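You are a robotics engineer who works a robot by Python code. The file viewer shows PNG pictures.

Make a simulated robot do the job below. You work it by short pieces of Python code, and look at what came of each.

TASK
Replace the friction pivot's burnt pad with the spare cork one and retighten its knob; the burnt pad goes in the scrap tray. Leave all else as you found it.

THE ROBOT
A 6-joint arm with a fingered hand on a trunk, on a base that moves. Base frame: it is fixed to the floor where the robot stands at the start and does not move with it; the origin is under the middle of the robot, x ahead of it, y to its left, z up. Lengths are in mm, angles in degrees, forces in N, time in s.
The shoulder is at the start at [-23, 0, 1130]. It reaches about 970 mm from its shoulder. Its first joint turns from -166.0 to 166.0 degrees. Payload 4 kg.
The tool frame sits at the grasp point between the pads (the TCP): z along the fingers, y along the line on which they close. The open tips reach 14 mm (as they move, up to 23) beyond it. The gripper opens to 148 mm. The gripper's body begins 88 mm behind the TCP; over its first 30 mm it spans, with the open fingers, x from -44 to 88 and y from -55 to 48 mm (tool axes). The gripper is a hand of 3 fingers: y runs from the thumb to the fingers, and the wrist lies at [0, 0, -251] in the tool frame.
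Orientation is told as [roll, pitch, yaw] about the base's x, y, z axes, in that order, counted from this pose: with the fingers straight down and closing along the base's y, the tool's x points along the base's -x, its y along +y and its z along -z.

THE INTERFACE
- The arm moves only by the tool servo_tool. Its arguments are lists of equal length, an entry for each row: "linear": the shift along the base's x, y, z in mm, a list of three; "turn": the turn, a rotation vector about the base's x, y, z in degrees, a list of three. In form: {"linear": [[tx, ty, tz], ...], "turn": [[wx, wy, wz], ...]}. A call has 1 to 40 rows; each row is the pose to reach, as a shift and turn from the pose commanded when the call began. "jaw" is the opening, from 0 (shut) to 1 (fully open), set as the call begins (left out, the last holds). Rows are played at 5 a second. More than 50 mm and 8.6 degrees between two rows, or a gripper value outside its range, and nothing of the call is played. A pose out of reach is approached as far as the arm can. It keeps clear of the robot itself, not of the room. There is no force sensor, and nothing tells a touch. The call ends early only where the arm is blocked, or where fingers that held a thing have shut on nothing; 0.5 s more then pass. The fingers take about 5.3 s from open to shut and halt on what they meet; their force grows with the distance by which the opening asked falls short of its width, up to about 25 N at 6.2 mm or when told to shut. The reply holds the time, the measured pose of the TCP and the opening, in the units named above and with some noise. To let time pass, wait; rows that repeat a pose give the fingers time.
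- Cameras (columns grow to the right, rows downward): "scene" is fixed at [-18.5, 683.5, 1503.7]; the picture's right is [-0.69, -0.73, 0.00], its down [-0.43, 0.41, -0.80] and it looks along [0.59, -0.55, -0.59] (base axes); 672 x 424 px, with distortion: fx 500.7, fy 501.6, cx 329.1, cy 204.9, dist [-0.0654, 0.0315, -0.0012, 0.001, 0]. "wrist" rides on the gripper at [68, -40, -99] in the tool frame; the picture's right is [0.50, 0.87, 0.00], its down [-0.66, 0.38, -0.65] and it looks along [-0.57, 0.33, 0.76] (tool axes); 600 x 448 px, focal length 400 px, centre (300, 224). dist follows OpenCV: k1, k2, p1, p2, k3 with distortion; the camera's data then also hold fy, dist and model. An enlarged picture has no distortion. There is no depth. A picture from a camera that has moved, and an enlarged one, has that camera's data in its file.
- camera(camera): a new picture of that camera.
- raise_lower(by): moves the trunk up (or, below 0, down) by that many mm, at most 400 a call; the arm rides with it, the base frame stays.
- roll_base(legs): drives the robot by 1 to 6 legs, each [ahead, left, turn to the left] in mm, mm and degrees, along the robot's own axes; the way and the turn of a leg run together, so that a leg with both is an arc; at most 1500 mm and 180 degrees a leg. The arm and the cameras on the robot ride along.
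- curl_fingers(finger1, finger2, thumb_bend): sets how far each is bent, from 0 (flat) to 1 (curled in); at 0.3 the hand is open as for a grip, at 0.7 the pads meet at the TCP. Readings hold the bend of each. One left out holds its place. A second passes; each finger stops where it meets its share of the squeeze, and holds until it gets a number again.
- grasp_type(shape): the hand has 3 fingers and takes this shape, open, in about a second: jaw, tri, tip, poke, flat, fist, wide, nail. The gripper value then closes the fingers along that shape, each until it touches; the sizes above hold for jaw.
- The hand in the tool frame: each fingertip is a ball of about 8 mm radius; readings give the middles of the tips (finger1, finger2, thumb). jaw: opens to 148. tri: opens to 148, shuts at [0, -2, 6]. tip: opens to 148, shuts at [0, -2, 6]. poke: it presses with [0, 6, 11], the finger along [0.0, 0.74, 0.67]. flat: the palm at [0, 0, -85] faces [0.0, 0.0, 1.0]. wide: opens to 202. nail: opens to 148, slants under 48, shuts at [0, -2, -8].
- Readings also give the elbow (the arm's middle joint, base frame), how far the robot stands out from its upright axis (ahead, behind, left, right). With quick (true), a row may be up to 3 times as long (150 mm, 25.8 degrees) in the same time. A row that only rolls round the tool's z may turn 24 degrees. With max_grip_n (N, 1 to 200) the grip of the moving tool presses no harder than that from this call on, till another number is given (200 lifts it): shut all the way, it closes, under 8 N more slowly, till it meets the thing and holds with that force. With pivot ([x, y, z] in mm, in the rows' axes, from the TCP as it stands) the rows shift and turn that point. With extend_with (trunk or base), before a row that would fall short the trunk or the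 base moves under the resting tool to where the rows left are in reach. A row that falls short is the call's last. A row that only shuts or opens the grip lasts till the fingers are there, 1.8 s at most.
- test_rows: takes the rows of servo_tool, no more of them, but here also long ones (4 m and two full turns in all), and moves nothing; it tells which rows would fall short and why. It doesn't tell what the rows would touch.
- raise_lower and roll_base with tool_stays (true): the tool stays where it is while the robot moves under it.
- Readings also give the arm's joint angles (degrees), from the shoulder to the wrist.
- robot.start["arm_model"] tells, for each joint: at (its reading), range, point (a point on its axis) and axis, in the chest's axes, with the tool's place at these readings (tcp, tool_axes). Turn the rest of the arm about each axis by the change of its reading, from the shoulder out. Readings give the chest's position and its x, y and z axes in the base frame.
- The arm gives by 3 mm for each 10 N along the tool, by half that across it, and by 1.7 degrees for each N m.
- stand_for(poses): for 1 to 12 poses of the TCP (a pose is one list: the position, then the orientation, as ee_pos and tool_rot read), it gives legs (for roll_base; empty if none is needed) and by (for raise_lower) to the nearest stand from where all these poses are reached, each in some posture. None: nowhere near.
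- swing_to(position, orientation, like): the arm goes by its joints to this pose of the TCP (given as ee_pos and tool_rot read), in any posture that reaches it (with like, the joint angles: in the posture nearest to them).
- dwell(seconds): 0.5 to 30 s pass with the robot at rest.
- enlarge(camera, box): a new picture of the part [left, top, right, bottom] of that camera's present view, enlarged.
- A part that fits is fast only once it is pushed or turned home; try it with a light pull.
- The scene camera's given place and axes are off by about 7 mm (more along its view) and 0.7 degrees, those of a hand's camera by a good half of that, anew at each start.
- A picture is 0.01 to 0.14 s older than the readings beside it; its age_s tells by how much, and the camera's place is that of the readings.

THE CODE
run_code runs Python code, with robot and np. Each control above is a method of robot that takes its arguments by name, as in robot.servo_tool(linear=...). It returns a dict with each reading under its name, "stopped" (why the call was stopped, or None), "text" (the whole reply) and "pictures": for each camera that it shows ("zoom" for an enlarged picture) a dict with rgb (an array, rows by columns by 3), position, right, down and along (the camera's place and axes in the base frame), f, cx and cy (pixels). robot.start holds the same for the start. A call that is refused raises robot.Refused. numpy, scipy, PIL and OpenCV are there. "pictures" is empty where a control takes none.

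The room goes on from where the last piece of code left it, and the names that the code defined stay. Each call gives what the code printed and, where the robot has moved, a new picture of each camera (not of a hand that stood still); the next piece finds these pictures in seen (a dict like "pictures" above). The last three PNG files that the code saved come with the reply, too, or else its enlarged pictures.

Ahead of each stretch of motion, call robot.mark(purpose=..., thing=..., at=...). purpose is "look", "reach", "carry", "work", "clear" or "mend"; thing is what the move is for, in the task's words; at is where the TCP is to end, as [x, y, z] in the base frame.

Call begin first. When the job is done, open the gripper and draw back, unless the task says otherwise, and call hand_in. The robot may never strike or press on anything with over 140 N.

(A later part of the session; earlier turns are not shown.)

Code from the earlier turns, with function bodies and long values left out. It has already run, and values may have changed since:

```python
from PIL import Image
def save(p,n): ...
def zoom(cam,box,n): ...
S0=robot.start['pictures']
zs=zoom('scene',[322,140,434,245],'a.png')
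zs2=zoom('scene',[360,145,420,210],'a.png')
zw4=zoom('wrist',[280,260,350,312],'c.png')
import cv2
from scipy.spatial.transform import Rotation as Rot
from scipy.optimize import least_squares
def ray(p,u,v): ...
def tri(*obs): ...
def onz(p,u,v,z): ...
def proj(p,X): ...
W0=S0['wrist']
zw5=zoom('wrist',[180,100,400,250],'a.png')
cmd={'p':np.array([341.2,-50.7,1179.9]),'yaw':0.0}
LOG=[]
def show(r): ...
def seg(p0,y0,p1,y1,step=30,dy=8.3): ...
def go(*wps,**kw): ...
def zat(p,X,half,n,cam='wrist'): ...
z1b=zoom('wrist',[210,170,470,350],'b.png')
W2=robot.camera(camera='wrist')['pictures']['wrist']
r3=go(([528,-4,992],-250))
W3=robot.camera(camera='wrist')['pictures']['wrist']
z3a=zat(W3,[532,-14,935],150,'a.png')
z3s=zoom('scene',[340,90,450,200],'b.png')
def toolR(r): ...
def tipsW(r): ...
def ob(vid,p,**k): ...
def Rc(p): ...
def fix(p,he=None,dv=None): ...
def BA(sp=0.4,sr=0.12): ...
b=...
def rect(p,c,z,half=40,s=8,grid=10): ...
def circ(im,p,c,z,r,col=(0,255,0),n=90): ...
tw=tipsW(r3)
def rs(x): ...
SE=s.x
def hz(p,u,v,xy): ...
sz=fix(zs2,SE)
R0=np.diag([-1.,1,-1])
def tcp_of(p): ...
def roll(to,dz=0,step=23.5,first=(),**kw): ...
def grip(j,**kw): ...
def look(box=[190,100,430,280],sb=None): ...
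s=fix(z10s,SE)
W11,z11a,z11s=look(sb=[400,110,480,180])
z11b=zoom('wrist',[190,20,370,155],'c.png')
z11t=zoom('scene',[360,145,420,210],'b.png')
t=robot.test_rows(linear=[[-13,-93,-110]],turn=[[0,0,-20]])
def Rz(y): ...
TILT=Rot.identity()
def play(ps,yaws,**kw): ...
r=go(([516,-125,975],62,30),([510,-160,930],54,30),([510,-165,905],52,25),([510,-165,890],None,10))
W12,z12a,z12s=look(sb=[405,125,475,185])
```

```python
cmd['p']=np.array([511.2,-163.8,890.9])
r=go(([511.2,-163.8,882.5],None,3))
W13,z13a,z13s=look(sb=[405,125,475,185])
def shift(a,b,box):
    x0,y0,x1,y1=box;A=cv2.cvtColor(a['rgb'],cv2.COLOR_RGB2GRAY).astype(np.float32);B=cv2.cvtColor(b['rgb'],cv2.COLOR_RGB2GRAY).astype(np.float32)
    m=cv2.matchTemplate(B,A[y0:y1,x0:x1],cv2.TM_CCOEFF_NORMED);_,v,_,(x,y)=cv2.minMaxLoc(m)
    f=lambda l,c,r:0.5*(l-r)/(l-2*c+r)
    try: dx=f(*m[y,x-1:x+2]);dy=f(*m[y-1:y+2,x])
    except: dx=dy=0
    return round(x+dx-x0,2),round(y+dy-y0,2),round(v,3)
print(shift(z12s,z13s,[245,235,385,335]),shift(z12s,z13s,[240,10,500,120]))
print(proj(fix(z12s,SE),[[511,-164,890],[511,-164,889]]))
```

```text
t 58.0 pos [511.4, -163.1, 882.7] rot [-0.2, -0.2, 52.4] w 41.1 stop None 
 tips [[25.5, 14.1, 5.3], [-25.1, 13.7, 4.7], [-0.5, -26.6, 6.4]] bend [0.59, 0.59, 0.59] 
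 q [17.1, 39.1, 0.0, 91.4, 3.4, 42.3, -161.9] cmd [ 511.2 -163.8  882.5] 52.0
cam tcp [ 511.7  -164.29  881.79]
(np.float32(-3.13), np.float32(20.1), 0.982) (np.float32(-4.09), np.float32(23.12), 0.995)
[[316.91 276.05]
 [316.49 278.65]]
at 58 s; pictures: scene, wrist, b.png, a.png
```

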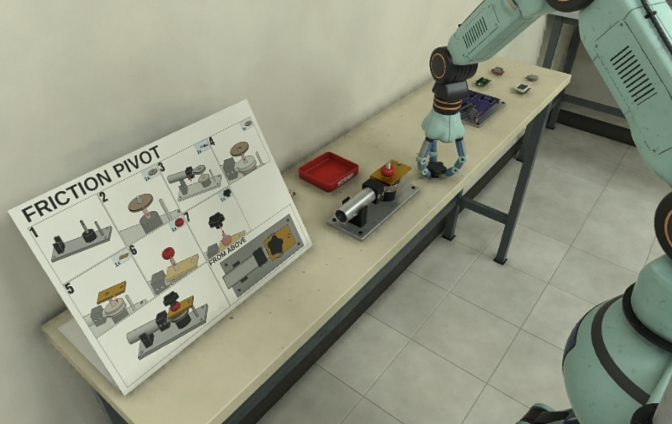

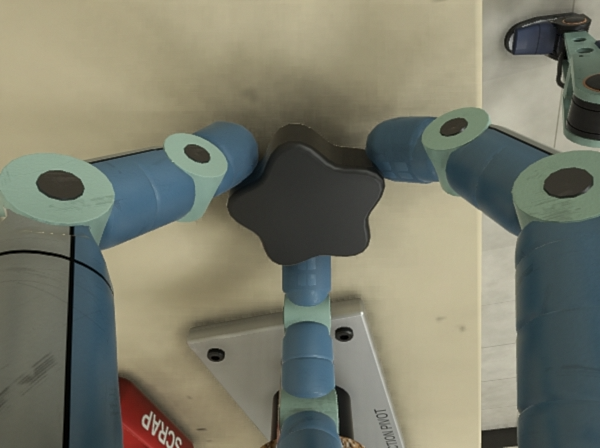

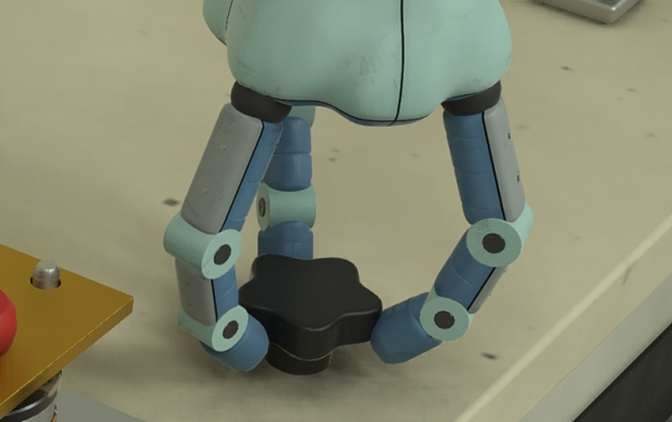

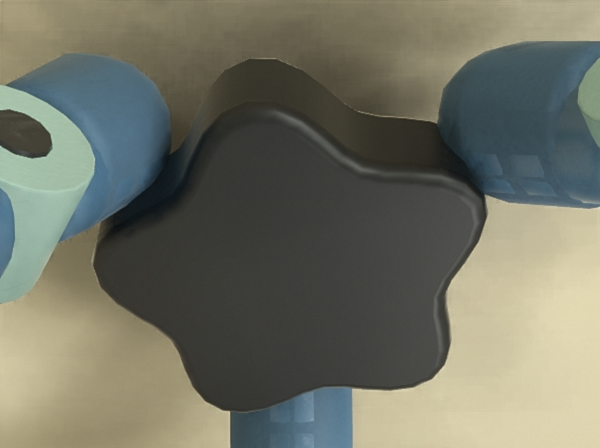

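```python
robot.mark(purpose='clear',thing='knob',at=[511,-164,915])
grip(0.40)
W14,z14a,z14s=look(sb=[405,125,475,185]);print(shift(z13s,z14s,[255,255,375,355]));save(z14a,'c.png')
robot.mark(purpose='reach',thing='red spring',at=[530,-6,941])
r=go(([511.2,-163.8,915],None,17),([515,-135,965],48,32),([524,-60,985],43,35),([529.5,-6.4,980],40,27))
W15,z15a,z15s=look(box=[200,10,420,175],sb=[360,145,420,210])
```

```text
t 59.0 pos [510.8, -162.4, 882.4] rot [-0.2, -0.2, 52.4] w 59.9 stop None 
 tips [[33.3, 19.5, 5.3], [-33.4, 18.8, 6.1], [-0.3, -38.6, 5.9]] bend [0.54, 0.54, 0.54] 
 q [17.1, 39.1, 0.0, 91.4, 3.4, 42.2, -161.9] cmd [ 511.2 -163.8  882.5] 52.0
cam tcp [ 511.44 -163.    882.29]
(np.float32(0.07), np.float32(0.23), 0.924)
t 61.5 pos [527.9, -6.0, 978.9] rot [-0.4, 0.2, 40.4] w 58.8 stop None 
 tips [[33.3, 19.5, 5.3], [-33.4, 18.8, 6.1], [-0.3, -38.6, 5.9]] bend [0.54, 0.54, 0.54] 
 q [0.4, 29.0, 0.0, 90.9, -0.5, 52.6, -130.5] cmd [529.5  -6.4 980. ] 40.0
cam tcp [528.08  -5.25 979.36]
at 61 s; pictures: scene, wrist, c.png, b.png, a.png
```

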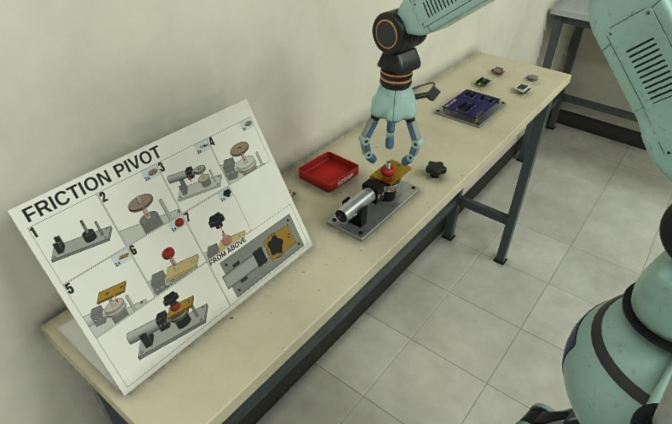

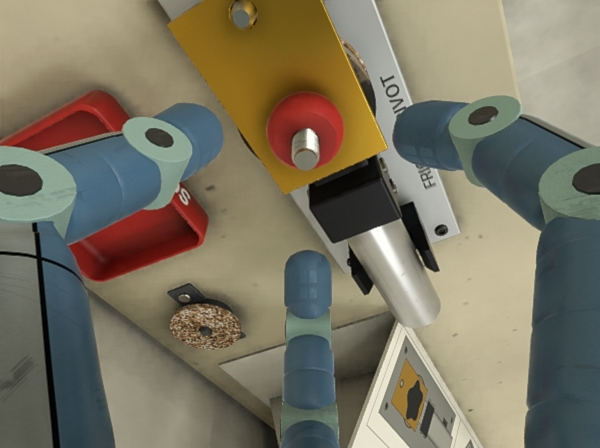

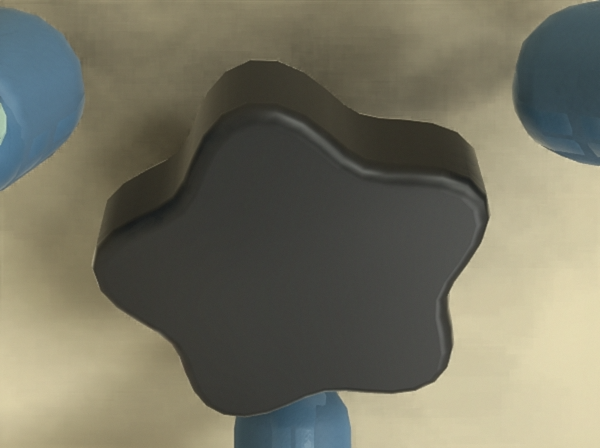

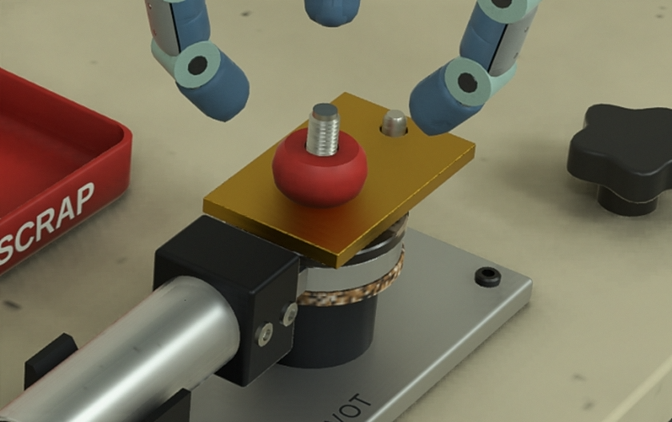

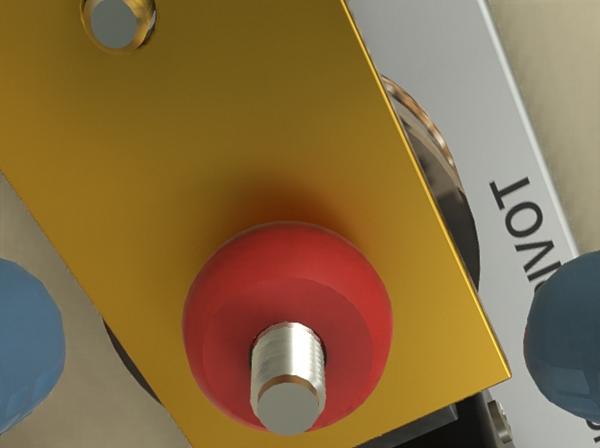

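```python
z15b=zoom('wrist',[270,110,460,252],'a.png')
z15c=zoom('wrist',[140,260,280,365],'b.png')
z15d=zoom('wrist',[150,0,400,200],'c.png')
```

```text
at 61 s; pictures: a.png, b.png, c.png
```

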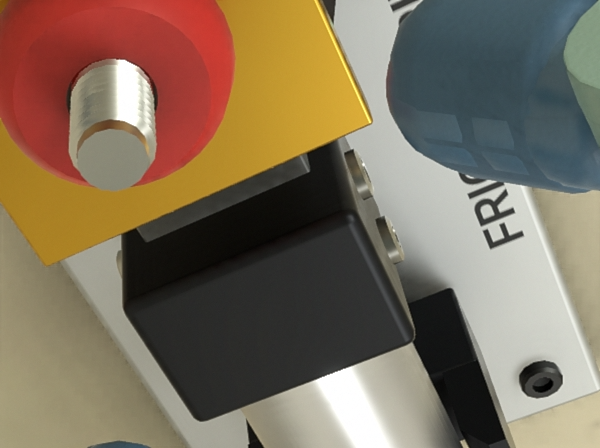

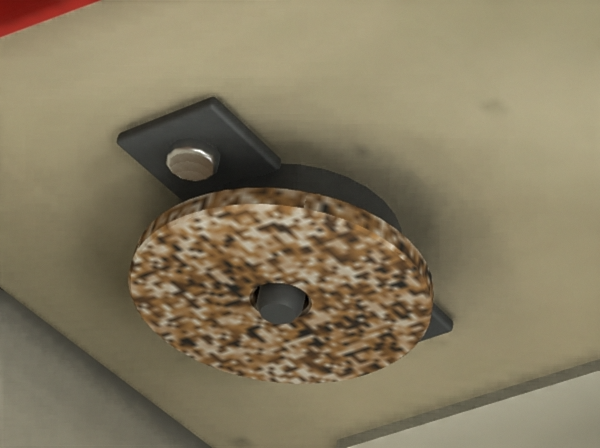

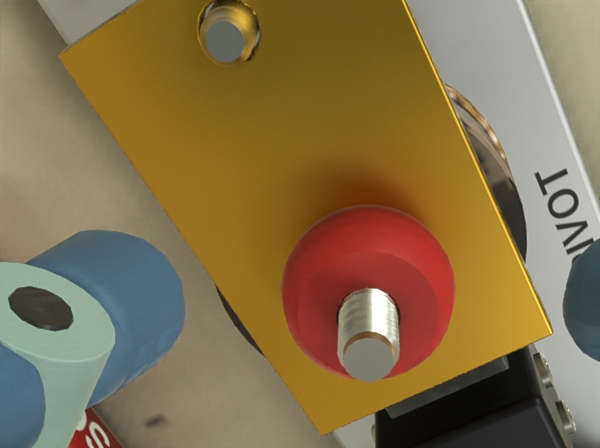

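```python
ob(11,z11b,s3=(81,128),s1=(481,173),pin=(253,418),cC=(74,319),cB=(450,353))
ob(11,z11a,stud=(172,385),cD=(66,371))
ob(15,z15a,stud=(288,409),pin=(113,23),cA=(510,378))
ob(15,z15d,cC=(60,55),cD=(322,434))
ob(15,z15b,s2=(542,382))
ob(0,zw5,s2=(526,242))
ob(15,z15c,peg=(281,309));ob(0,zw4,peg=(310,269))
HE,DV,P=BA(sp=0.6,sr=0.1)
print(proj(fix(W3),tipsW(r3)))
so=[(zs2,'cA',337,254),(zs2,'cB',475,144),(zs2,'cD',204,199),(z11t,'cC',345,92),(zs,'s1',478,189),(zs,'s2',265,371),(z11t,'stud',325,109),(z11t,'pin',395,114),(z3s,'t0',387,203),(z3s,'t2',222,205),(zs2,'speck',510,55)]
P['speck']=tri((fix(z1b,dv=DV[1]),294,161),(fix(W2,dv=DV[2]),585,87),(fix(W0,dv=DV[0]),72,136))[0];print(P['speck'])
s=least_squares(rs,np.zeros(6));SE=s.x;print(SE,s.fun)
b=fix(z15b,dv=DV[15]);sz=fix(z11t,SE)
print('block near -x',tri((b,352,216),(sz,297,255)),'far -x',tri((b,411,337),(sz,252,291)),'far +x',tri((b,199,418),(sz,157,250),(fix(z3a,dv=DV[3]),61,352)),'near +x',tri((b,127,304),(sz,205,216),(fix(z3a,dv=DV[3]),119,283)))
c=fix(z15c,dv=DV[15])
for z in (876,880): Image.fromarray(np.hstack([rect(c,P['peg'],z,40,6),rect(fix(zw4,dv=DV[0]),P['peg'],z,40,6)])).save(f'a{z}.png')
```

```text
he [-2.08  2.05  2.02  0.18 -0.13  0.01] sd [0.67 2.05 2.33 0.15 0.17 0.21] cost 16.09408142138737 rms 0.5757930608694015
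0 [-0.12 -0.2  -0.05 -0.04  0.06 -0.01]
1 [ 0.24  0.43 -0.11  0.08 -0.01 -0.01]
2 [-0.2  -0.34  0.24 -0.06  0.03 -0.03]
3 [-0.2   0.43  0.1   0.03  0.04 -0.03]
11 [ 0.01 -0.05 -0.04  0.   -0.01 -0.01]
15 [ 0.27 -0.27 -0.15 -0.02 -0.07  0.09]
cA [499.29  17.43 924.67] [0.4  0.39 3.16]
cB [511.79 -65.29 924.57] [0.42 0.43 3.17]
cC [562.5  -57.44 924.88] [0.5  0.52 3.18]
cD [550.08  24.97 924.67] [0.5  0.52 3.18]
peg [678.5  167.24 879.96] [1.65 1.34 3.49]
pin [535.9  -51.88 930.57] [0.42 0.44 3.16]
s1 [505.57 -73.47 871.36] [0.46 0.46 3.29]
s2 [475.72 125.19 871.65] [0.8  0.96 3.32]
s3 [570.78 -63.66 871.34] [0.56 0.58 3.32]
stud [528.84  -5.9  954.4 ] [0.43 0.7  3.23]
[[466.08 121.43]
 [308.71 293.78]
 [154.16 122.62]]
[ 604.07 -209.22  859.93]
Traceback (most recent call last):
  File "code32", line 12, in <module>
    s=least_squares(rs,np.zeros(6));SE=s.x;print(SE,s.fun)
  File "code15", line 23, in rs
    def rs(x): return np.r_[np.ravel([(proj(fix(p,x),P[n])-[u,v])/2 for p,n,u,v in so]),x[:3]/7,x[3:]/0.7]
                                                     ~^^^
KeyError: 't0'
at 61 s; pictures: none, as the robot has not moved
```

```python
P['t0'],P['t2']=tw[0],tw[2]
s=least_squares(rs,np.zeros(6));SE=s.x;print(SE,s.fun)
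b=fix(z15b,dv=DV[15]);sz=fix(z11t,SE)
print('block near -x',tri((b,352,216),(sz,297,255)),'far -x',tri((b,411,337),(sz,252,291)),'far +x',tri((b,199,418),(sz,157,250),(fix(z3a,dv=DV[3]),61,352)),'near +x',tri((b,127,304),(sz,205,216),(fix(z3a,dv=DV[3]),119,283)))
c=fix(z15c,dv=DV[15])
for z in (877,): Image.fromarray(np.hstack([rect(c,P['peg'],z,40,6),rect(fix(zw4,dv=DV[0]),P['peg'],z,40,6)])).save(f'a.png')
a=fix(z15d,dv=DV[15])
Image.fromarray(np.hstack([rect(a,P['stud'],z,20,12,5) for z in (954.4,940.5,932.5)])).save('b.png')
w=fix(W15,dv=DV[15]);print('board foot',onz(w,394,315,860),onz(w,218,365,860),'wall',onz(w,90,290,860),onz(w,260,420,860))
print('board top',tri((fix(S0['scene'],SE),247,99),(w,352,448)), 'board front',tri((fix(S0['scene'],SE),313,246),(w,396,319),(fix(W0),405,229)))
```

```text
[ 3.41  7.86 -7.17 -0.27  0.14 -0.46] [ 0.4   0.45  0.2  -0.12 -0.39 -0.55 -0.63 -0.15  0.03  0.61  0.52  0.69 -0.52  0.88 -0.15  0.08 -0.3  -0.89  1.37 -0.88  0.13 -0.33  0.49  1.12
 -1.02 -0.39  0.19 -0.66]
block near -x (array([505.24,  29.93, 927.29]), [0.2, 0.2]) far -x (array([501.44,  54.85, 927.32]), [0.19, 0.19]) far +x (array([537.1 ,  60.37, 927.22]), [0.16, 0.2, 0.33]) near +x (array([540.7 ,  34.97, 926.8 ]), [0.36, 0.46, 0.74])
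board foot [525.71 222.87 860.  ] [711.17 246.38 860.  ] wall [758.53 106.42 860.  ] [720.56 375.87 860.  ]
board top (array([ 618.9 ,  214.74, 1046.72]), [91.09, 91.09]) board front (array([520.59, 215.21, 865.92]), [4.8, 4.98, 0.69])
at 61 s; pictures: a.png, b.png
```

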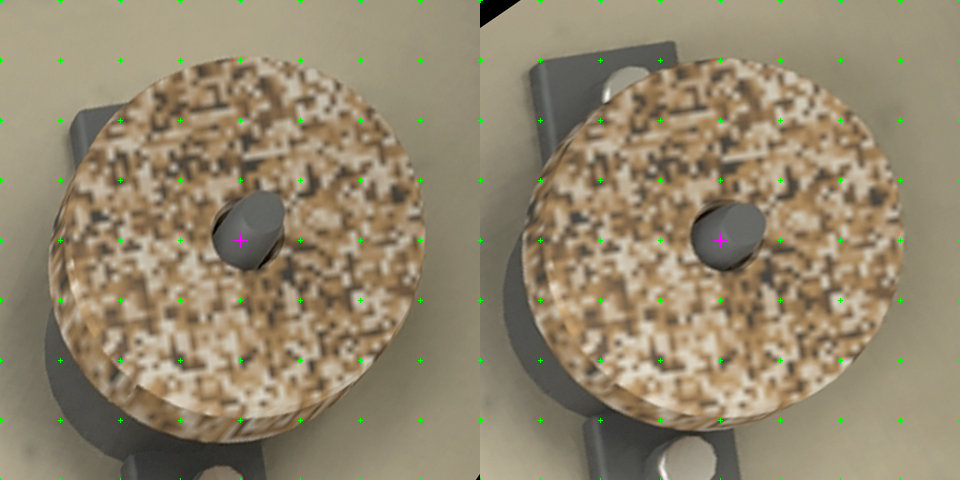

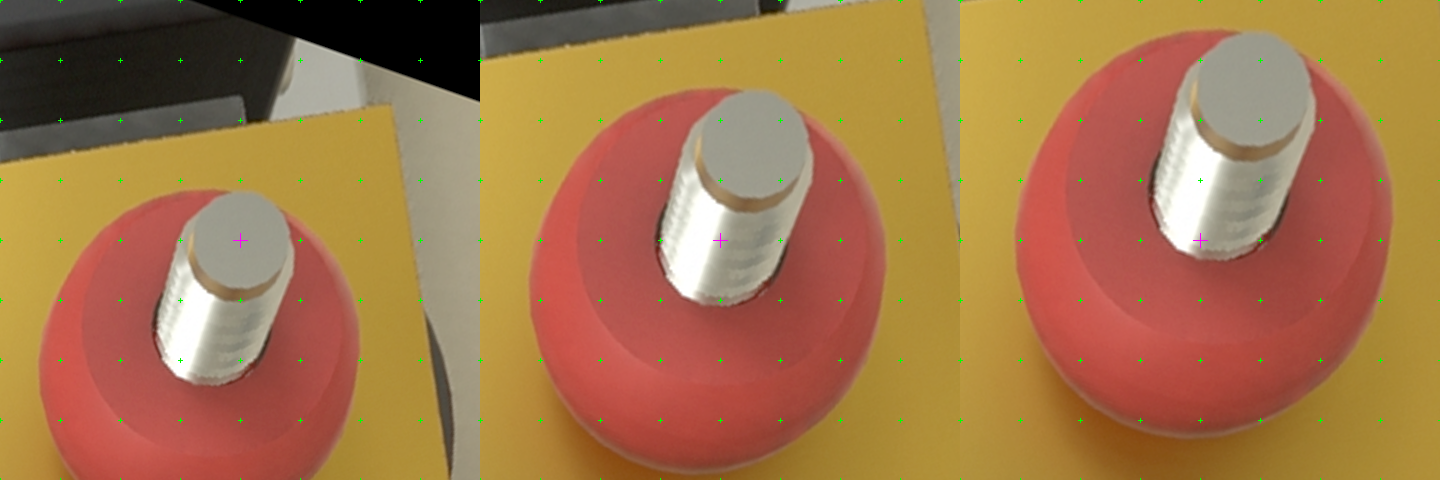

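```python
C=P['stud'][:2].copy()
r=go(([529.3,-6.4,950],None,15),([529.3,-6.4,940],None,5),jaw=0.29)
r=grip(0.0,max_grip_n=12)
W16,z16a,z16s=look(box=[230,110,390,230],sb=[360,145,420,210])
```

```text
t 62.8 pos [528.4, -4.4, 940.9] rot [-0.3, 0.1, 40.4] w 42.2 stop None 
 tips [[25.5, 14.5, 5.9], [-25.3, 15.2, 5.7], [0.4, -29.0, 5.0]] bend [0.59, 0.59, 0.59] 
 q [0.4, 32.4, 0.0, 92.1, -0.3, 47.9, -130.6] cmd [529.3  -6.4 940. ] 40.0
t 64.5 pos [530.3, -5.5, 940.3] rot [-0.4, 0.1, 40.4] w 27.1 stop None 
 tips [[18.5, 10.2, 4.5], [-15.9, 11.0, 4.8], [-0.2, -18.3, 6.2]] bend [0.64, 0.64, 0.63] 
 q [0.4, 32.4, 0.0, 92.1, -0.5, 47.8, -130.5] cmd [529.3  -6.4 940. ] 40.0
cam tcp [529.37  -5.9  939.8 ]
at 65 s; pictures: scene, wrist, b.png, a.png
```

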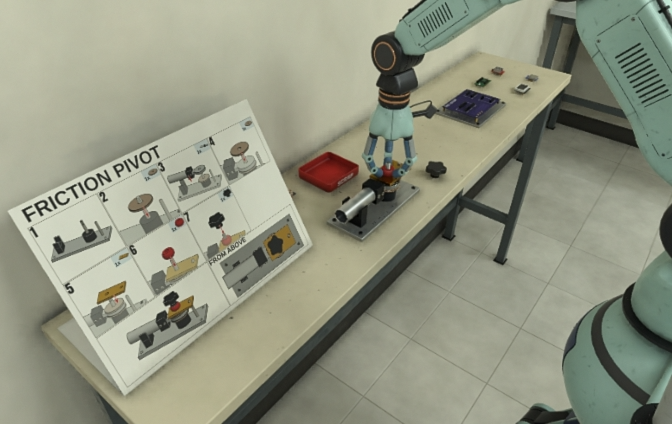

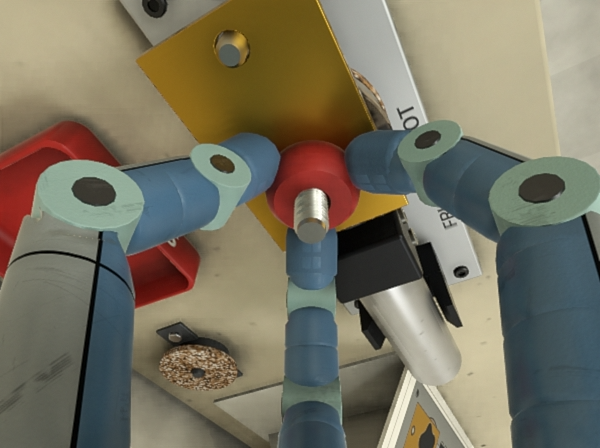

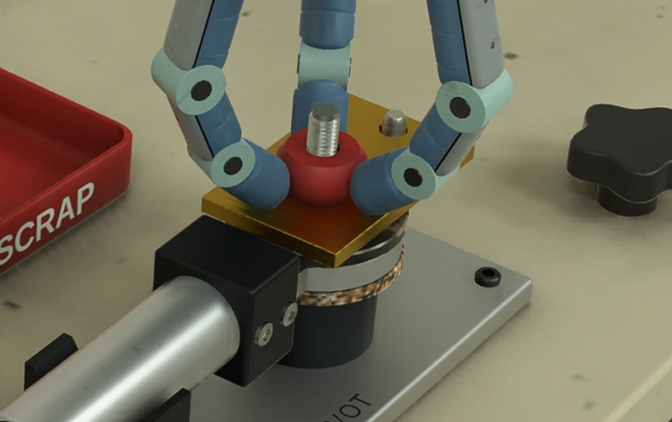

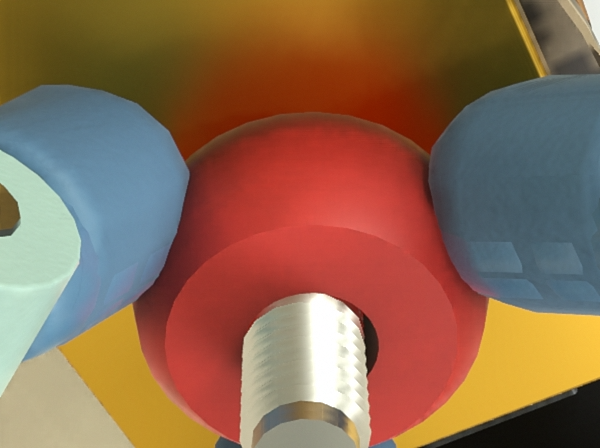

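```python
SP=np.array([615,-175.])
robot.mark(purpose='carry',thing='red spring',at=[615,-175,875])
r=go(([529.3,-6.4,948],None,4),([529.3,-6.4,976],None,7),([538,-25,982],39,25),([590,-125,960],32,35),([612,-170,915],27,35),([615,-175,885],26,20),([615,-175,875],None,4))
W17,z17a,z17s=look(box=[230,110,390,230],sb=[365,115,435,175])
```

```text
t 68.3 pos [614.0, -173.3, 875.7] rot [-0.2, -0.3, 26.2] w 26.1 stop None 
 tips [[19.1, 10.0, 4.6], [-17.4, 10.5, 4.8], [-0.2, -18.3, 6.2]] bend [0.63, 0.64, 0.64] 
 q [15.3, 54.0, 0.0, 61.1, 2.2, 57.4, -132.5] cmd [ 615. -175.  875.] 26.0
cam tcp [ 615.04 -173.6   875.37]
at 68 s; pictures: scene, wrist, b.png, a.png
```

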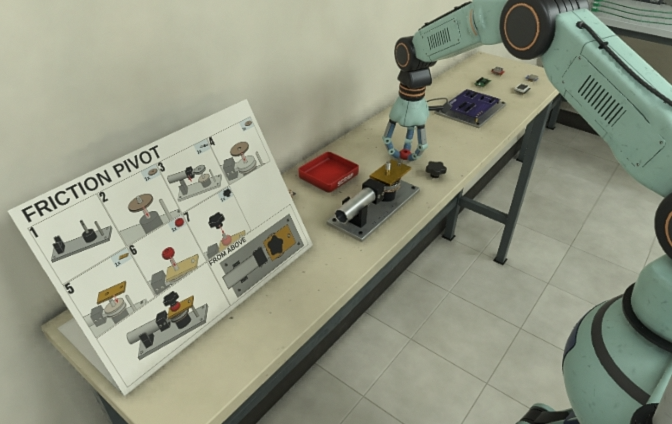

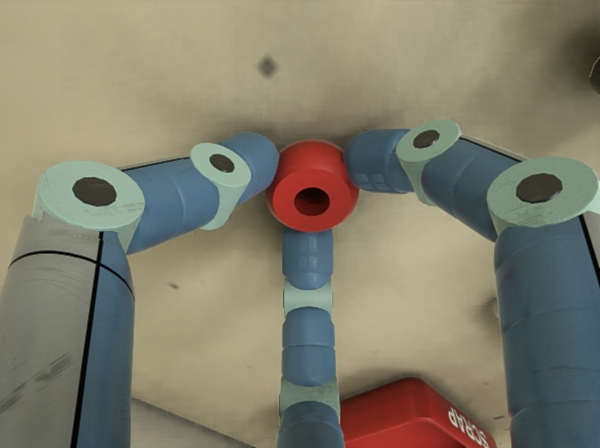

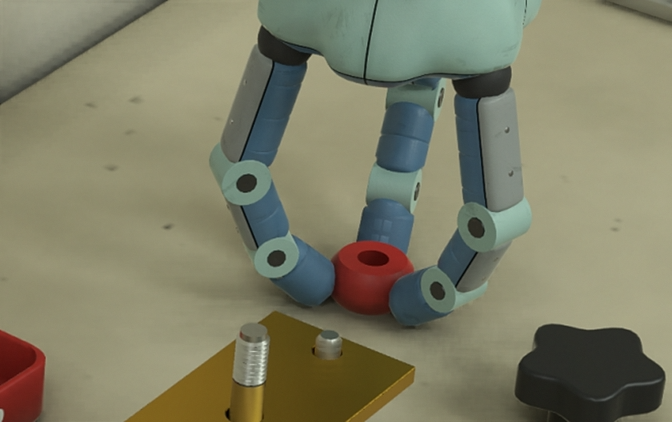

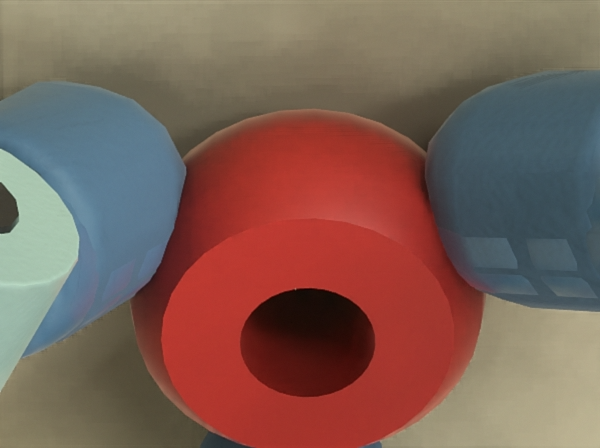

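```python
robot.mark(purpose='clear',thing='red spring',at=[615,-175,905])
grip(0.28)
W18,z18a,z18s=look(box=[230,110,390,230],sb=[365,115,435,175]);print(shift(z17s,z18s,[345,240,400,300]));save(z18a,'c.png')
robot.mark(purpose='reach',thing='pressure plate',at=[535,-45,928])
r=go(([615,-175,900],None,13),([595,-140,950],19,32),([555,-75,975],11,30),([535.5,-45.5,960],8.3,22),jaw=0.53)
W19,z19a,z19s=look(box=[150,0,450,225],sb=[360,145,420,210])
```

```text
t 69.6 pos [613.6, -173.2, 876.2] rot [-0.1, -0.3, 26.2] w 43.3 stop None 
 tips [[25.1, 14.6, 5.8], [-25.4, 13.7, 5.9], [0.5, -29.5, 6.0]] bend [0.59, 0.59, 0.58] 
 q [15.3, 54.0, 0.0, 61.1, 2.2, 57.6, -132.5] cmd [ 615. -175.  875.] 26.0
cam tcp [ 614.59 -173.49  875.71]
(np.float32(-1.89), np.float32(1.74), 0.898)
t 72.1 pos [536.1, -44.8, 960.5] rot [-0.3, -0.2, 8.4] w 77.7 stop None 
 tips [[41.3, 24.0, 5.9], [-39.8, 23.3, 6.3], [0.2, -46.5, 5.6]] bend [0.49, 0.49, 0.49] 
 q [4.6, 32.1, 0.0, 89.0, 0.5, 51.5, -103.2] cmd [535.5 -45.5 960. ] 8.3
cam tcp [538.13 -44.5  960.6 ]
at 72 s; pictures: scene, wrist, c.png, b.png, a.png
```

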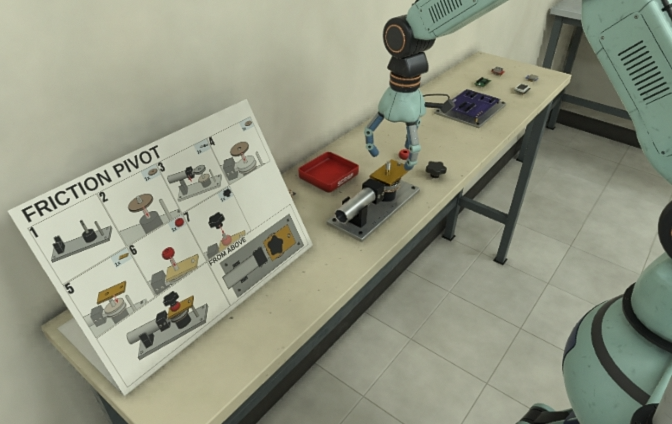

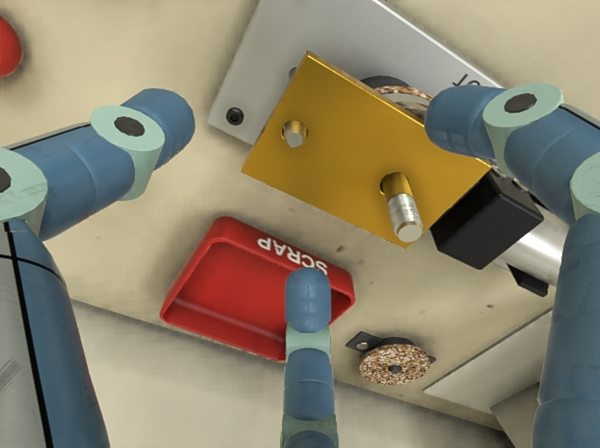

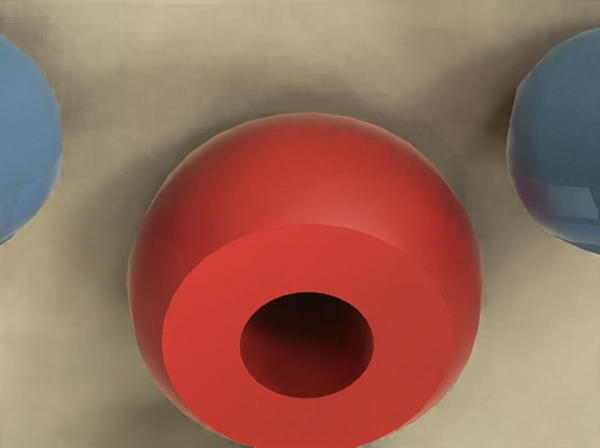

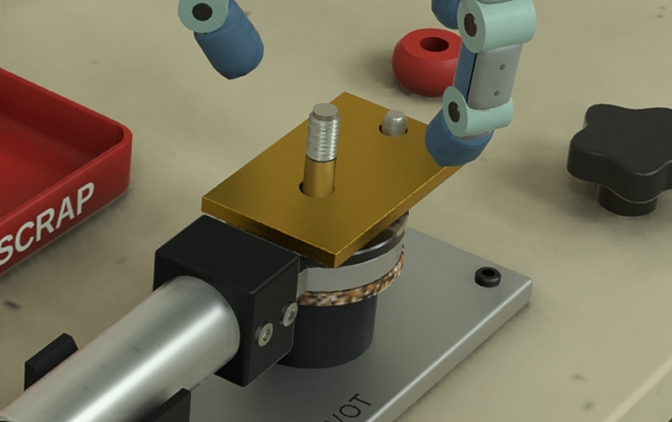

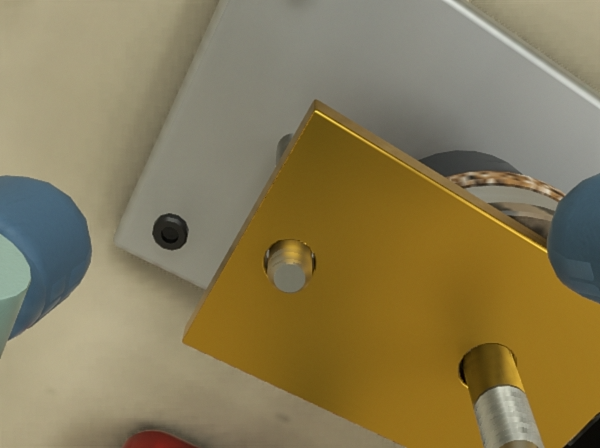

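```python
z19b=zoom('wrist',[330,140,490,260],'b.png')
z19c=zoom('wrist',[335,315,455,405],'c.png')
def resect(obs,sp=0.7,sr=0.1,pr=True):
    def res(x): return np.r_[np.ravel([(proj(fix(p,dv=x),P[n])-[u,v])/1.3 for p,n,u,v in obs]),x[:3]/sp,x[3:]/sr]
    s=least_squares(res,np.zeros(6))
    if pr: print('dv',s.x,'res',s.fun[:-6])
    return s.x
```

```text
at 72 s; pictures: b.png, c.png
```

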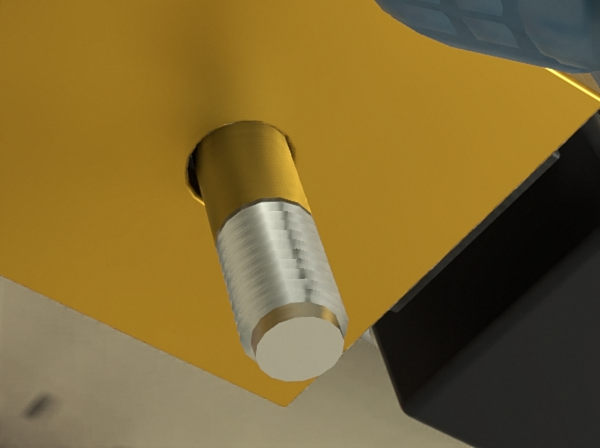

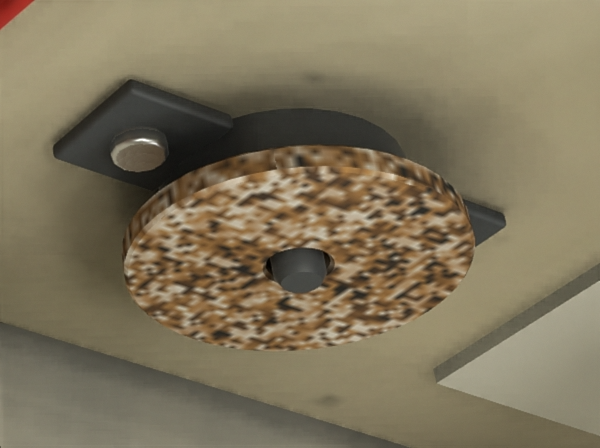

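```python
ob(19,z19a,s3=(170,235),pin=(289,277));ob(19,z19b,stud=(300,349));ob(19,z19c,peg=(301,281))
ob(17,W17,speck=(267,66));ob(1,z1b,speck=(294,161));ob(0,W0,speck=(72,136));ob(2,W2,speck=(585,87))
HE,DV,P=BA(sp=0.7,sr=0.1)
a=fix(z19a,dv=DV[19]);b=fix(z19b,dv=DV[19]);zp=P['cA'][2]
cB,cC,cD=onz(a,314,111,zp),onz(a,183,341,zp),onz(b,286,407,zp);print(cB,cC,cD,np.degrees(np.arctan2(*(cD-cC)[1::-1])))
print('tcp',tcp_of(W19)[0]+DV[19][:3])
print('thick',hz(a,316,99,cB[:2]))
Image.fromarray(np.hstack([rect(a,P['pin'],zp,12,16,2),rect(b,P['stud'],zp,12,16,2)])).save('a.png')
print('spring',onz(fix(z18a),307,345,875.7),onz(fix(z19s,SE),434,43,875.7))
```

```text
he [-1.95  2.22  2.1   0.23 -0.14  0.02] sd [0.59 2.04 2.31 0.14 0.15 0.18] cost 18.738932574649773 rms 0.5624476773436173
0 [-0.08 -0.18  0.06 -0.03  0.02 -0.03]
1 [ 0.35  0.37 -0.11  0.06 -0.02 -0.02]
2 [-0.29 -0.34  0.38 -0.07  0.02 -0.03]
3 [-0.15  0.5   0.15  0.03  0.03 -0.03]
11 [ 0.09 -0.09  0.17  0.02 -0.03 -0.01]
15 [ 0.32 -0.31  0.02 -0.02 -0.08  0.04]
17 [-0.07  0.17  0.02  0.01  0.    0.  ]
19 [-0.18 -0.12 -0.7  -0.01  0.07  0.07]
cA [499.38  17.39 924.91] [0.4  0.39 3.14]
cB [511.84 -65.29 924.77] [0.38 0.4  3.14]
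cC [562.52 -57.46 925.09] [0.44 0.47 3.15]
cD [550.13  24.89 924.89] [0.48 0.5  3.15]
peg [679.08 167.37 879.63] [1.45 1.2  3.34]
pin [535.9  -51.88 930.7 ] [0.38 0.41 3.14]
s1 [505.63 -73.48 871.5 ] [0.41 0.43 3.24]
s2 [475.93 125.19 871.68] [0.76 0.97 3.29]
s3 [570.89 -63.72 871.72] [0.5  0.51 3.27]
speck [ 604.47 -209.94  859.16] [0.95 0.78 3.29]
stud [528.87  -5.92 954.71] [0.41 0.56 3.14]
[512.07 -65.33 924.91] [562.6  -57.84 924.91] [550.69  25.03 924.91] 98.1773934175385
tcp [537.95 -44.62 959.9 ]
thick [511.83 -65.05 918.85]
spring [ 613.33 -172.88  875.7 ] [ 613.1  -172.43  875.7 ]
at 72 s; pictures: a.png
```

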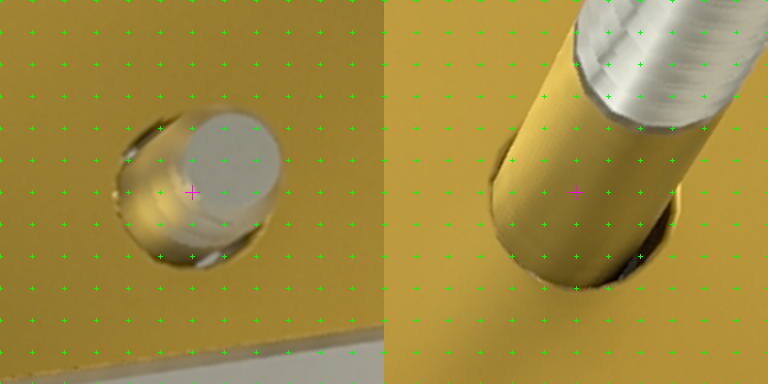

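```python
r=go(([534.8,-46.3,938],8.1,12),([534.8,-46.3,928],8.1,5))
W20,z20a,z20s=look(box=[150,60,450,285],sb=[360,145,420,210])
```

```text
t 73.2 pos [532.9, -46.4, 928.6] rot [-0.2, -0.1, 8.4] w 77.7 stop None 
 tips [[41.3, 24.0, 5.9], [-39.8, 23.3, 6.3], [0.2, -46.5, 5.6]] bend [0.49, 0.49, 0.49] 
 q [4.7, 34.4, 0.0, 90.8, 0.6, 47.4, -103.5] cmd [534.8 -46.3 928. ] 8.1
cam tcp [533.71 -46.53 929.12]
at 73 s; pictures: scene, wrist, b.png, a.png
```

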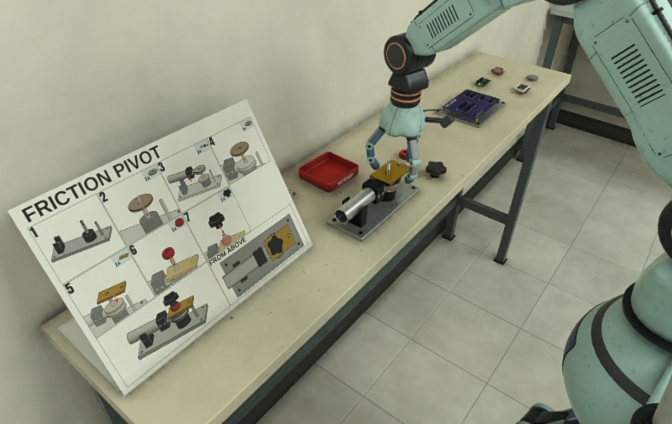

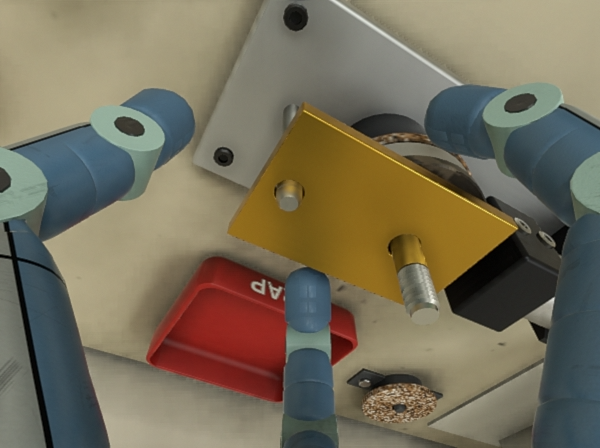

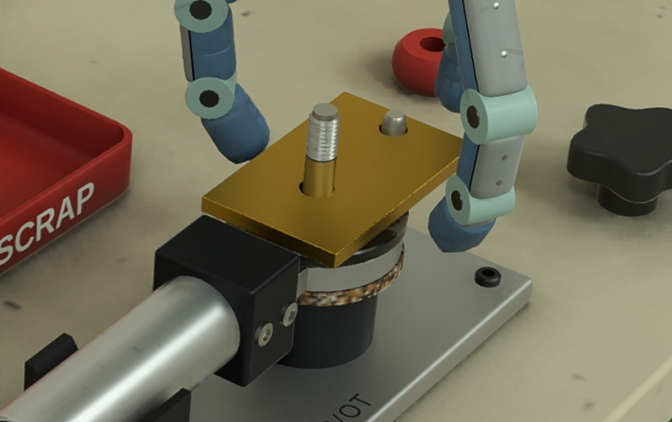

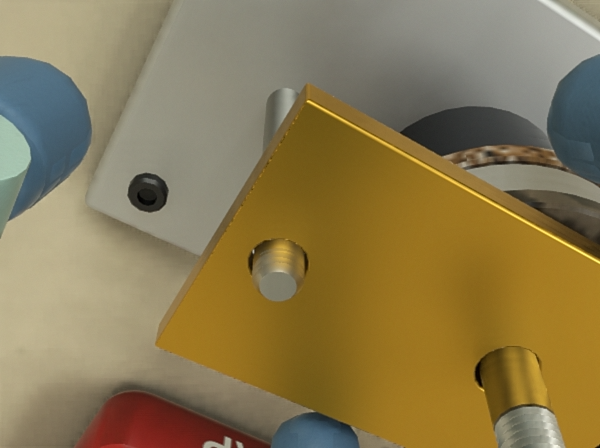

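```python
r=robot.curl_fingers(finger1=0.58,finger2=0.58,thumb_bend=0.635);show(r);LOG.append(r)
W21,z21a,z21s=look(box=[190,80,530,335],sb=[360,145,420,210])
```

```text
t 74.5 pos [533.5, -45.0, 928.4] rot [-0.2, -0.1, 8.4] w 35.9 stop None 
 tips [[31.7, 17.5, 7.1], [-33.7, 18.6, 7.1], [-0.1, -23.1, 7.1]] bend [0.55, 0.53, 0.63] 
 q [4.7, 34.3, 0.0, 90.8, 0.7, 47.4, -103.6] cmd [534.8 -46.3 928. ] 8.1
cam tcp [532.52 -45.56 928.52]
at 74 s; pictures: scene, wrist, b.png, a.png
```

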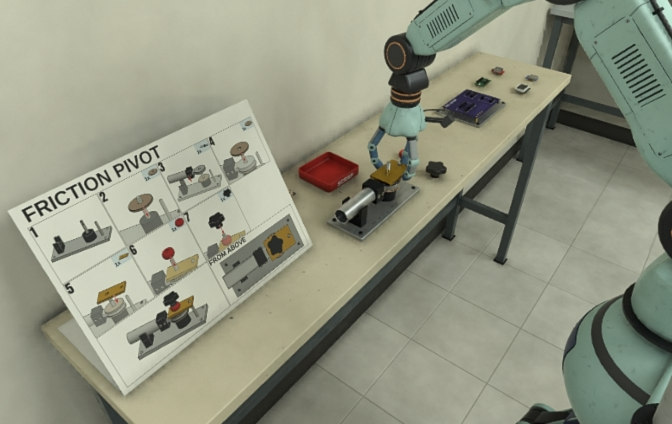

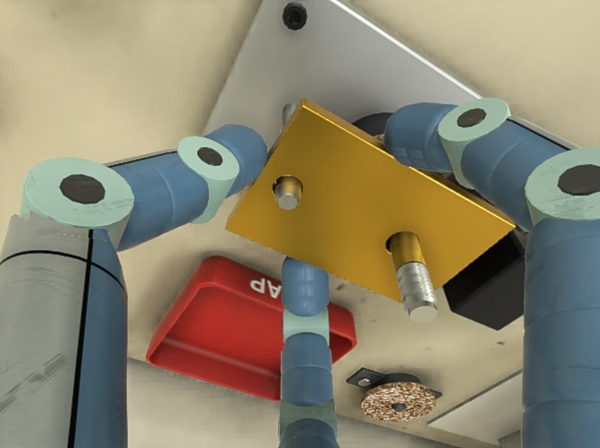

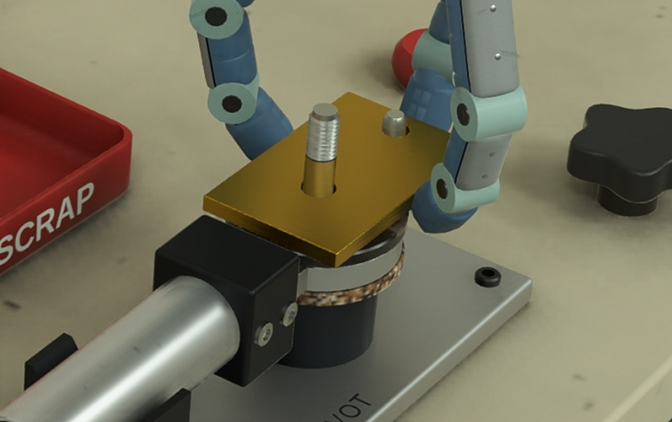

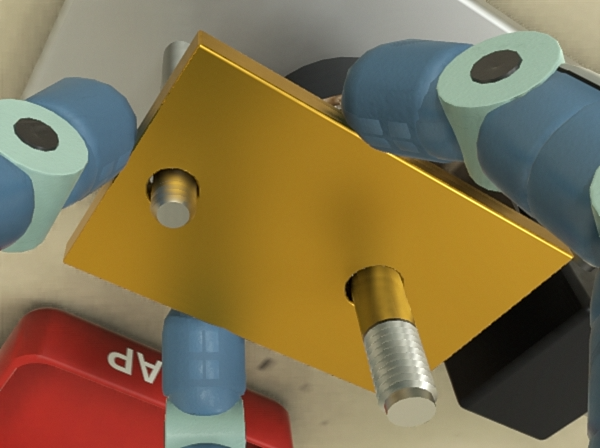

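```python
robot.mark(purpose='carry',thing='pressure plate',at=[616,-198,885])
r=go(([534.6,-46.1,934],None,3),([534.6,-46.1,944],None,5))
W22,z22a,z22s=look(box=[190,80,530,335],sb=[360,145,420,210])
```

```text
t 76.0 pos [534.6, -46.3, 944.9] rot [-0.3, -0.1, 8.5] w 32.4 stop None 
 tips [[30.2, 14.8, 6.9], [-29.9, 15.8, 7.6], [-1.0, -21.6, 5.8]] bend [0.56, 0.56, 0.63] 
 q [4.8, 33.0, 0.0, 90.1, 0.6, 49.4, -103.6] cmd [534.6 -46.1 944. ] 8.1
cam tcp [533.74 -46.26 944.25]
at 76 s; pictures: scene, wrist, b.png, a.png
```

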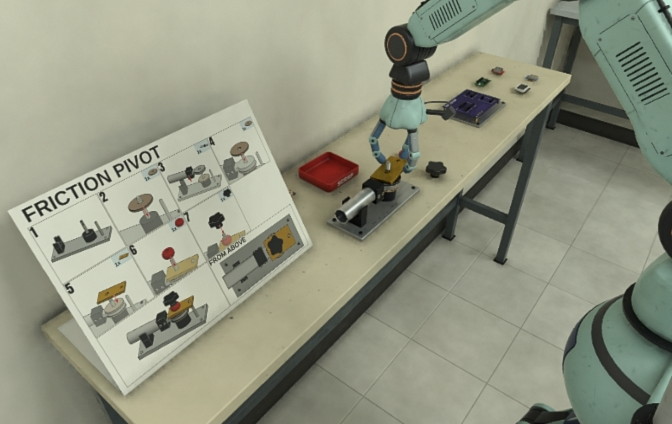

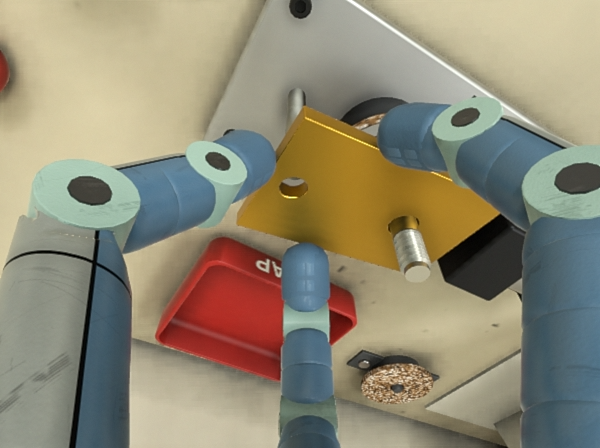

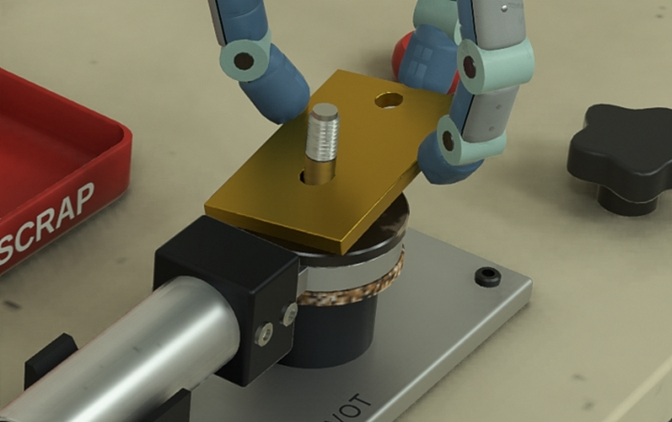

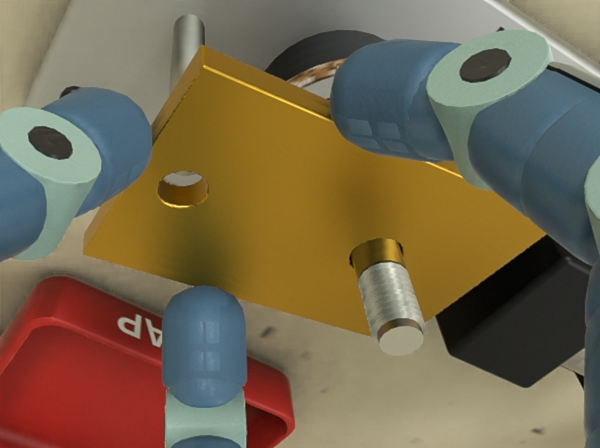

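```python
z22b=zoom('wrist',[220,0,420,150],'b.png')
dv=resect([(z22a,'stud',402,342),(W22,'s1',301,8)])
a=fix(z22a,dv=dv);s=fix(z22s,SE)
# plate model (stud hole origin, u toward the pin)
PM=dict(A=(-27.4,-25.6,0),B=(56.1,-25.6,0),C=(56.1,25.6,0),D=(-27.4,25.6,0),h1=(0,0,0),h2=(46.5,0,0))
def platefit(obs,x0=None):
    def res(x):
        R=Rz(x[5])*Rot.from_euler('xy',x[3:5],degrees=True)
        return np.ravel([proj(p,x[:3]+R.apply(PM[n]))-[u,v] for p,n,u,v in obs])
    f=least_squares(res,[529,-6,925,0,0,-81.4] if x0 is None else x0);x=f.x;R=Rz(x[5])*Rot.from_euler('xy',x[3:5],degrees=True)
    print('plate',x,'res',f.fun);out={n:x[:3]+R.apply(v) for n,v in PM.items()};print(out);return x,out
x,o=platefit([(a,'B',204,67),(a,'C',83,254),(a,'h2',183,190),(s,'C',338,69),(s,'D',206,205),(s,'A',342,243),(s,'h2',388,100)])
print('tcp',tcp_of(W22)[0]+dv[:3]);print(tipsW(r))
dv=resect([(z21a,'stud',412,411),(z21a,'pin',173,215),(W21,'s1',294,17)])
a=fix(z21a,dv=dv);s=fix(z21s,SE)
x,o=platefit([(a,'B',199,45),(a,'C',64,262),(a,'A',572,258),(s,'C',349,92),(s,'D',204,196),(s,'A',337,253)])
print('tcp',tcp_of(W21)[0]+dv[:3]);print(tipsW(LOG[-2]));print(LOG[-2]['text'])
```

```text
dv [ 0.7  -1.01  0.1  -0.04 -0.02 -0.04] res [-0.45  0.29 -0.31 -0.6 ]
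plate [528.88  -5.47 929.62  -7.54  -7.59 -79.05] res [-0.6   0.16  1.03  0.56 -0.22 -0.66  0.07 -0.15 -1.35  0.51 -0.3  -0.39  1.84 -0.05]
{'A': array([498.72,  16.81, 929.34]), 'B': array([514.44, -64.45, 940.36]), 'C': array([564.44, -55.68, 933.7 ]), 'D': array([548.72,  25.58, 922.68]), 'h1': array([528.88,  -5.47, 929.62]), 'h2': array([537.63, -50.72, 935.76])}
tcp [534.44 -47.27 944.35]
[[502.56 -36.16 937.87]
 [561.86 -26.29 937.27]
 [538.8  -67.54 939.21]]
dv [ 0.94 -0.34  0.09  0.02 -0.02 -0.04] res [-0.23  0.23 -0.58 -0.29  0.87  0.54]
plate [529.    -6.69 924.8   -0.02   0.04 -82.39] res [ 0.27  0.55 -0.23 -0.99  0.23 -0.49 -0.87 -0.73  0.11 -0.59 -0.1   0.12]
{'A': array([500.  ,  17.07, 924.83]), 'B': array([511.06, -65.69, 924.77]), 'C': array([561.81, -58.91, 924.75]), 'D': array([550.75,  23.85, 924.8 ]), 'h1': array([529.  ,  -6.69, 924.8 ]), 'h2': array([535.16, -52.79, 924.77])}
tcp [533.46 -45.9  928.61]
[[499.6  -32.34 921.18]
 [564.14 -21.7  921.29]
 [536.99 -67.86 921.38]]
t: 74.5
ee_pos: [533.5, -45.0, 928.4]
tool_rot: [-0.2, -0.1, 8.4]
gripper_width: 35.9
shape: fingers
bend: [0.55, 0.53, 0.63]
fingertips: [[31.7, 17.5, 7.1], [-33.7, 18.6, 7.1], [-0.1, -23.1, 7.1]]
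joint angles: [4.7, 34.3, 0.0, 90.8, 0.7, 47.4, -103.6]
elbow: [252.8, -20.6, 1385.2]
trunk travel left (down, up): [-279.0, 38.0]
robot x, y, heading: [1.4, 1.4, 0.2]
stands out: [596.0, 275.0, 331.0, 260.0]
chest position: [-53.1, 0.1, 1133.2]
chest axes: [[0.9918, 0.0, -0.1276], [0.0, 1.0, 0.0], [0.1276, 0.0, 0.9918]]
at 76 s; pictures: b.png
```

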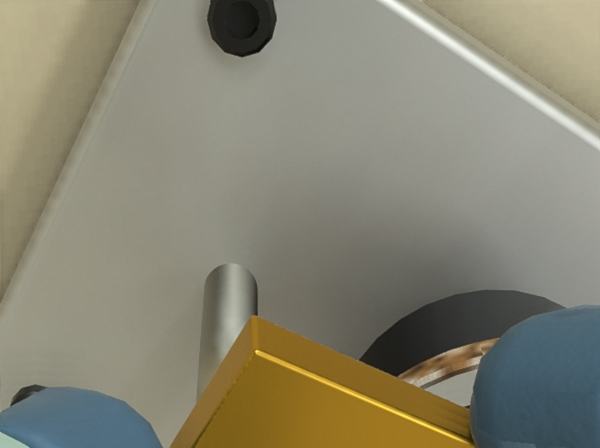

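```python
robot.mark(purpose='mend',thing='pressure plate',at=[535,-49,927])
r=go(([534.3,-46.3,937.5],None,3.5))
r=grip(0.52,max_grip_n=200)
W23,z23a,z23s=look(box=[190,80,530,335],sb=[360,145,420,210])
```

```text
t 76.8 pos [532.9, -46.3, 938.9] rot [-0.2, -0.3, 8.6] w 33.5 stop None 
 tips [[30.1, 15.9, 6.0], [-29.7, 14.6, 7.3], [-1.1, -21.5, 6.3]] bend [0.56, 0.56, 0.63] 
 q [4.7, 33.4, 0.0, 90.6, 0.6, 48.5, -103.7] cmd [534.3 -46.3 937.5] 8.1
t 78.2 pos [534.2, -44.5, 937.6] rot [-0.2, 0.0, 8.4] w 77.2 stop None 
 tips [[40.2, 23.5, 5.9], [-41.2, 22.2, 6.1], [0.3, -47.9, 6.8]] bend [0.49, 0.49, 0.49] 
 q [4.7, 33.6, 0.0, 90.5, 0.6, 48.5, -103.4] cmd [534.3 -46.3 937.5] 8.1
cam tcp [535.12 -45.54 937.23]
at 78 s; pictures: scene, wrist, b.png, a.png
```

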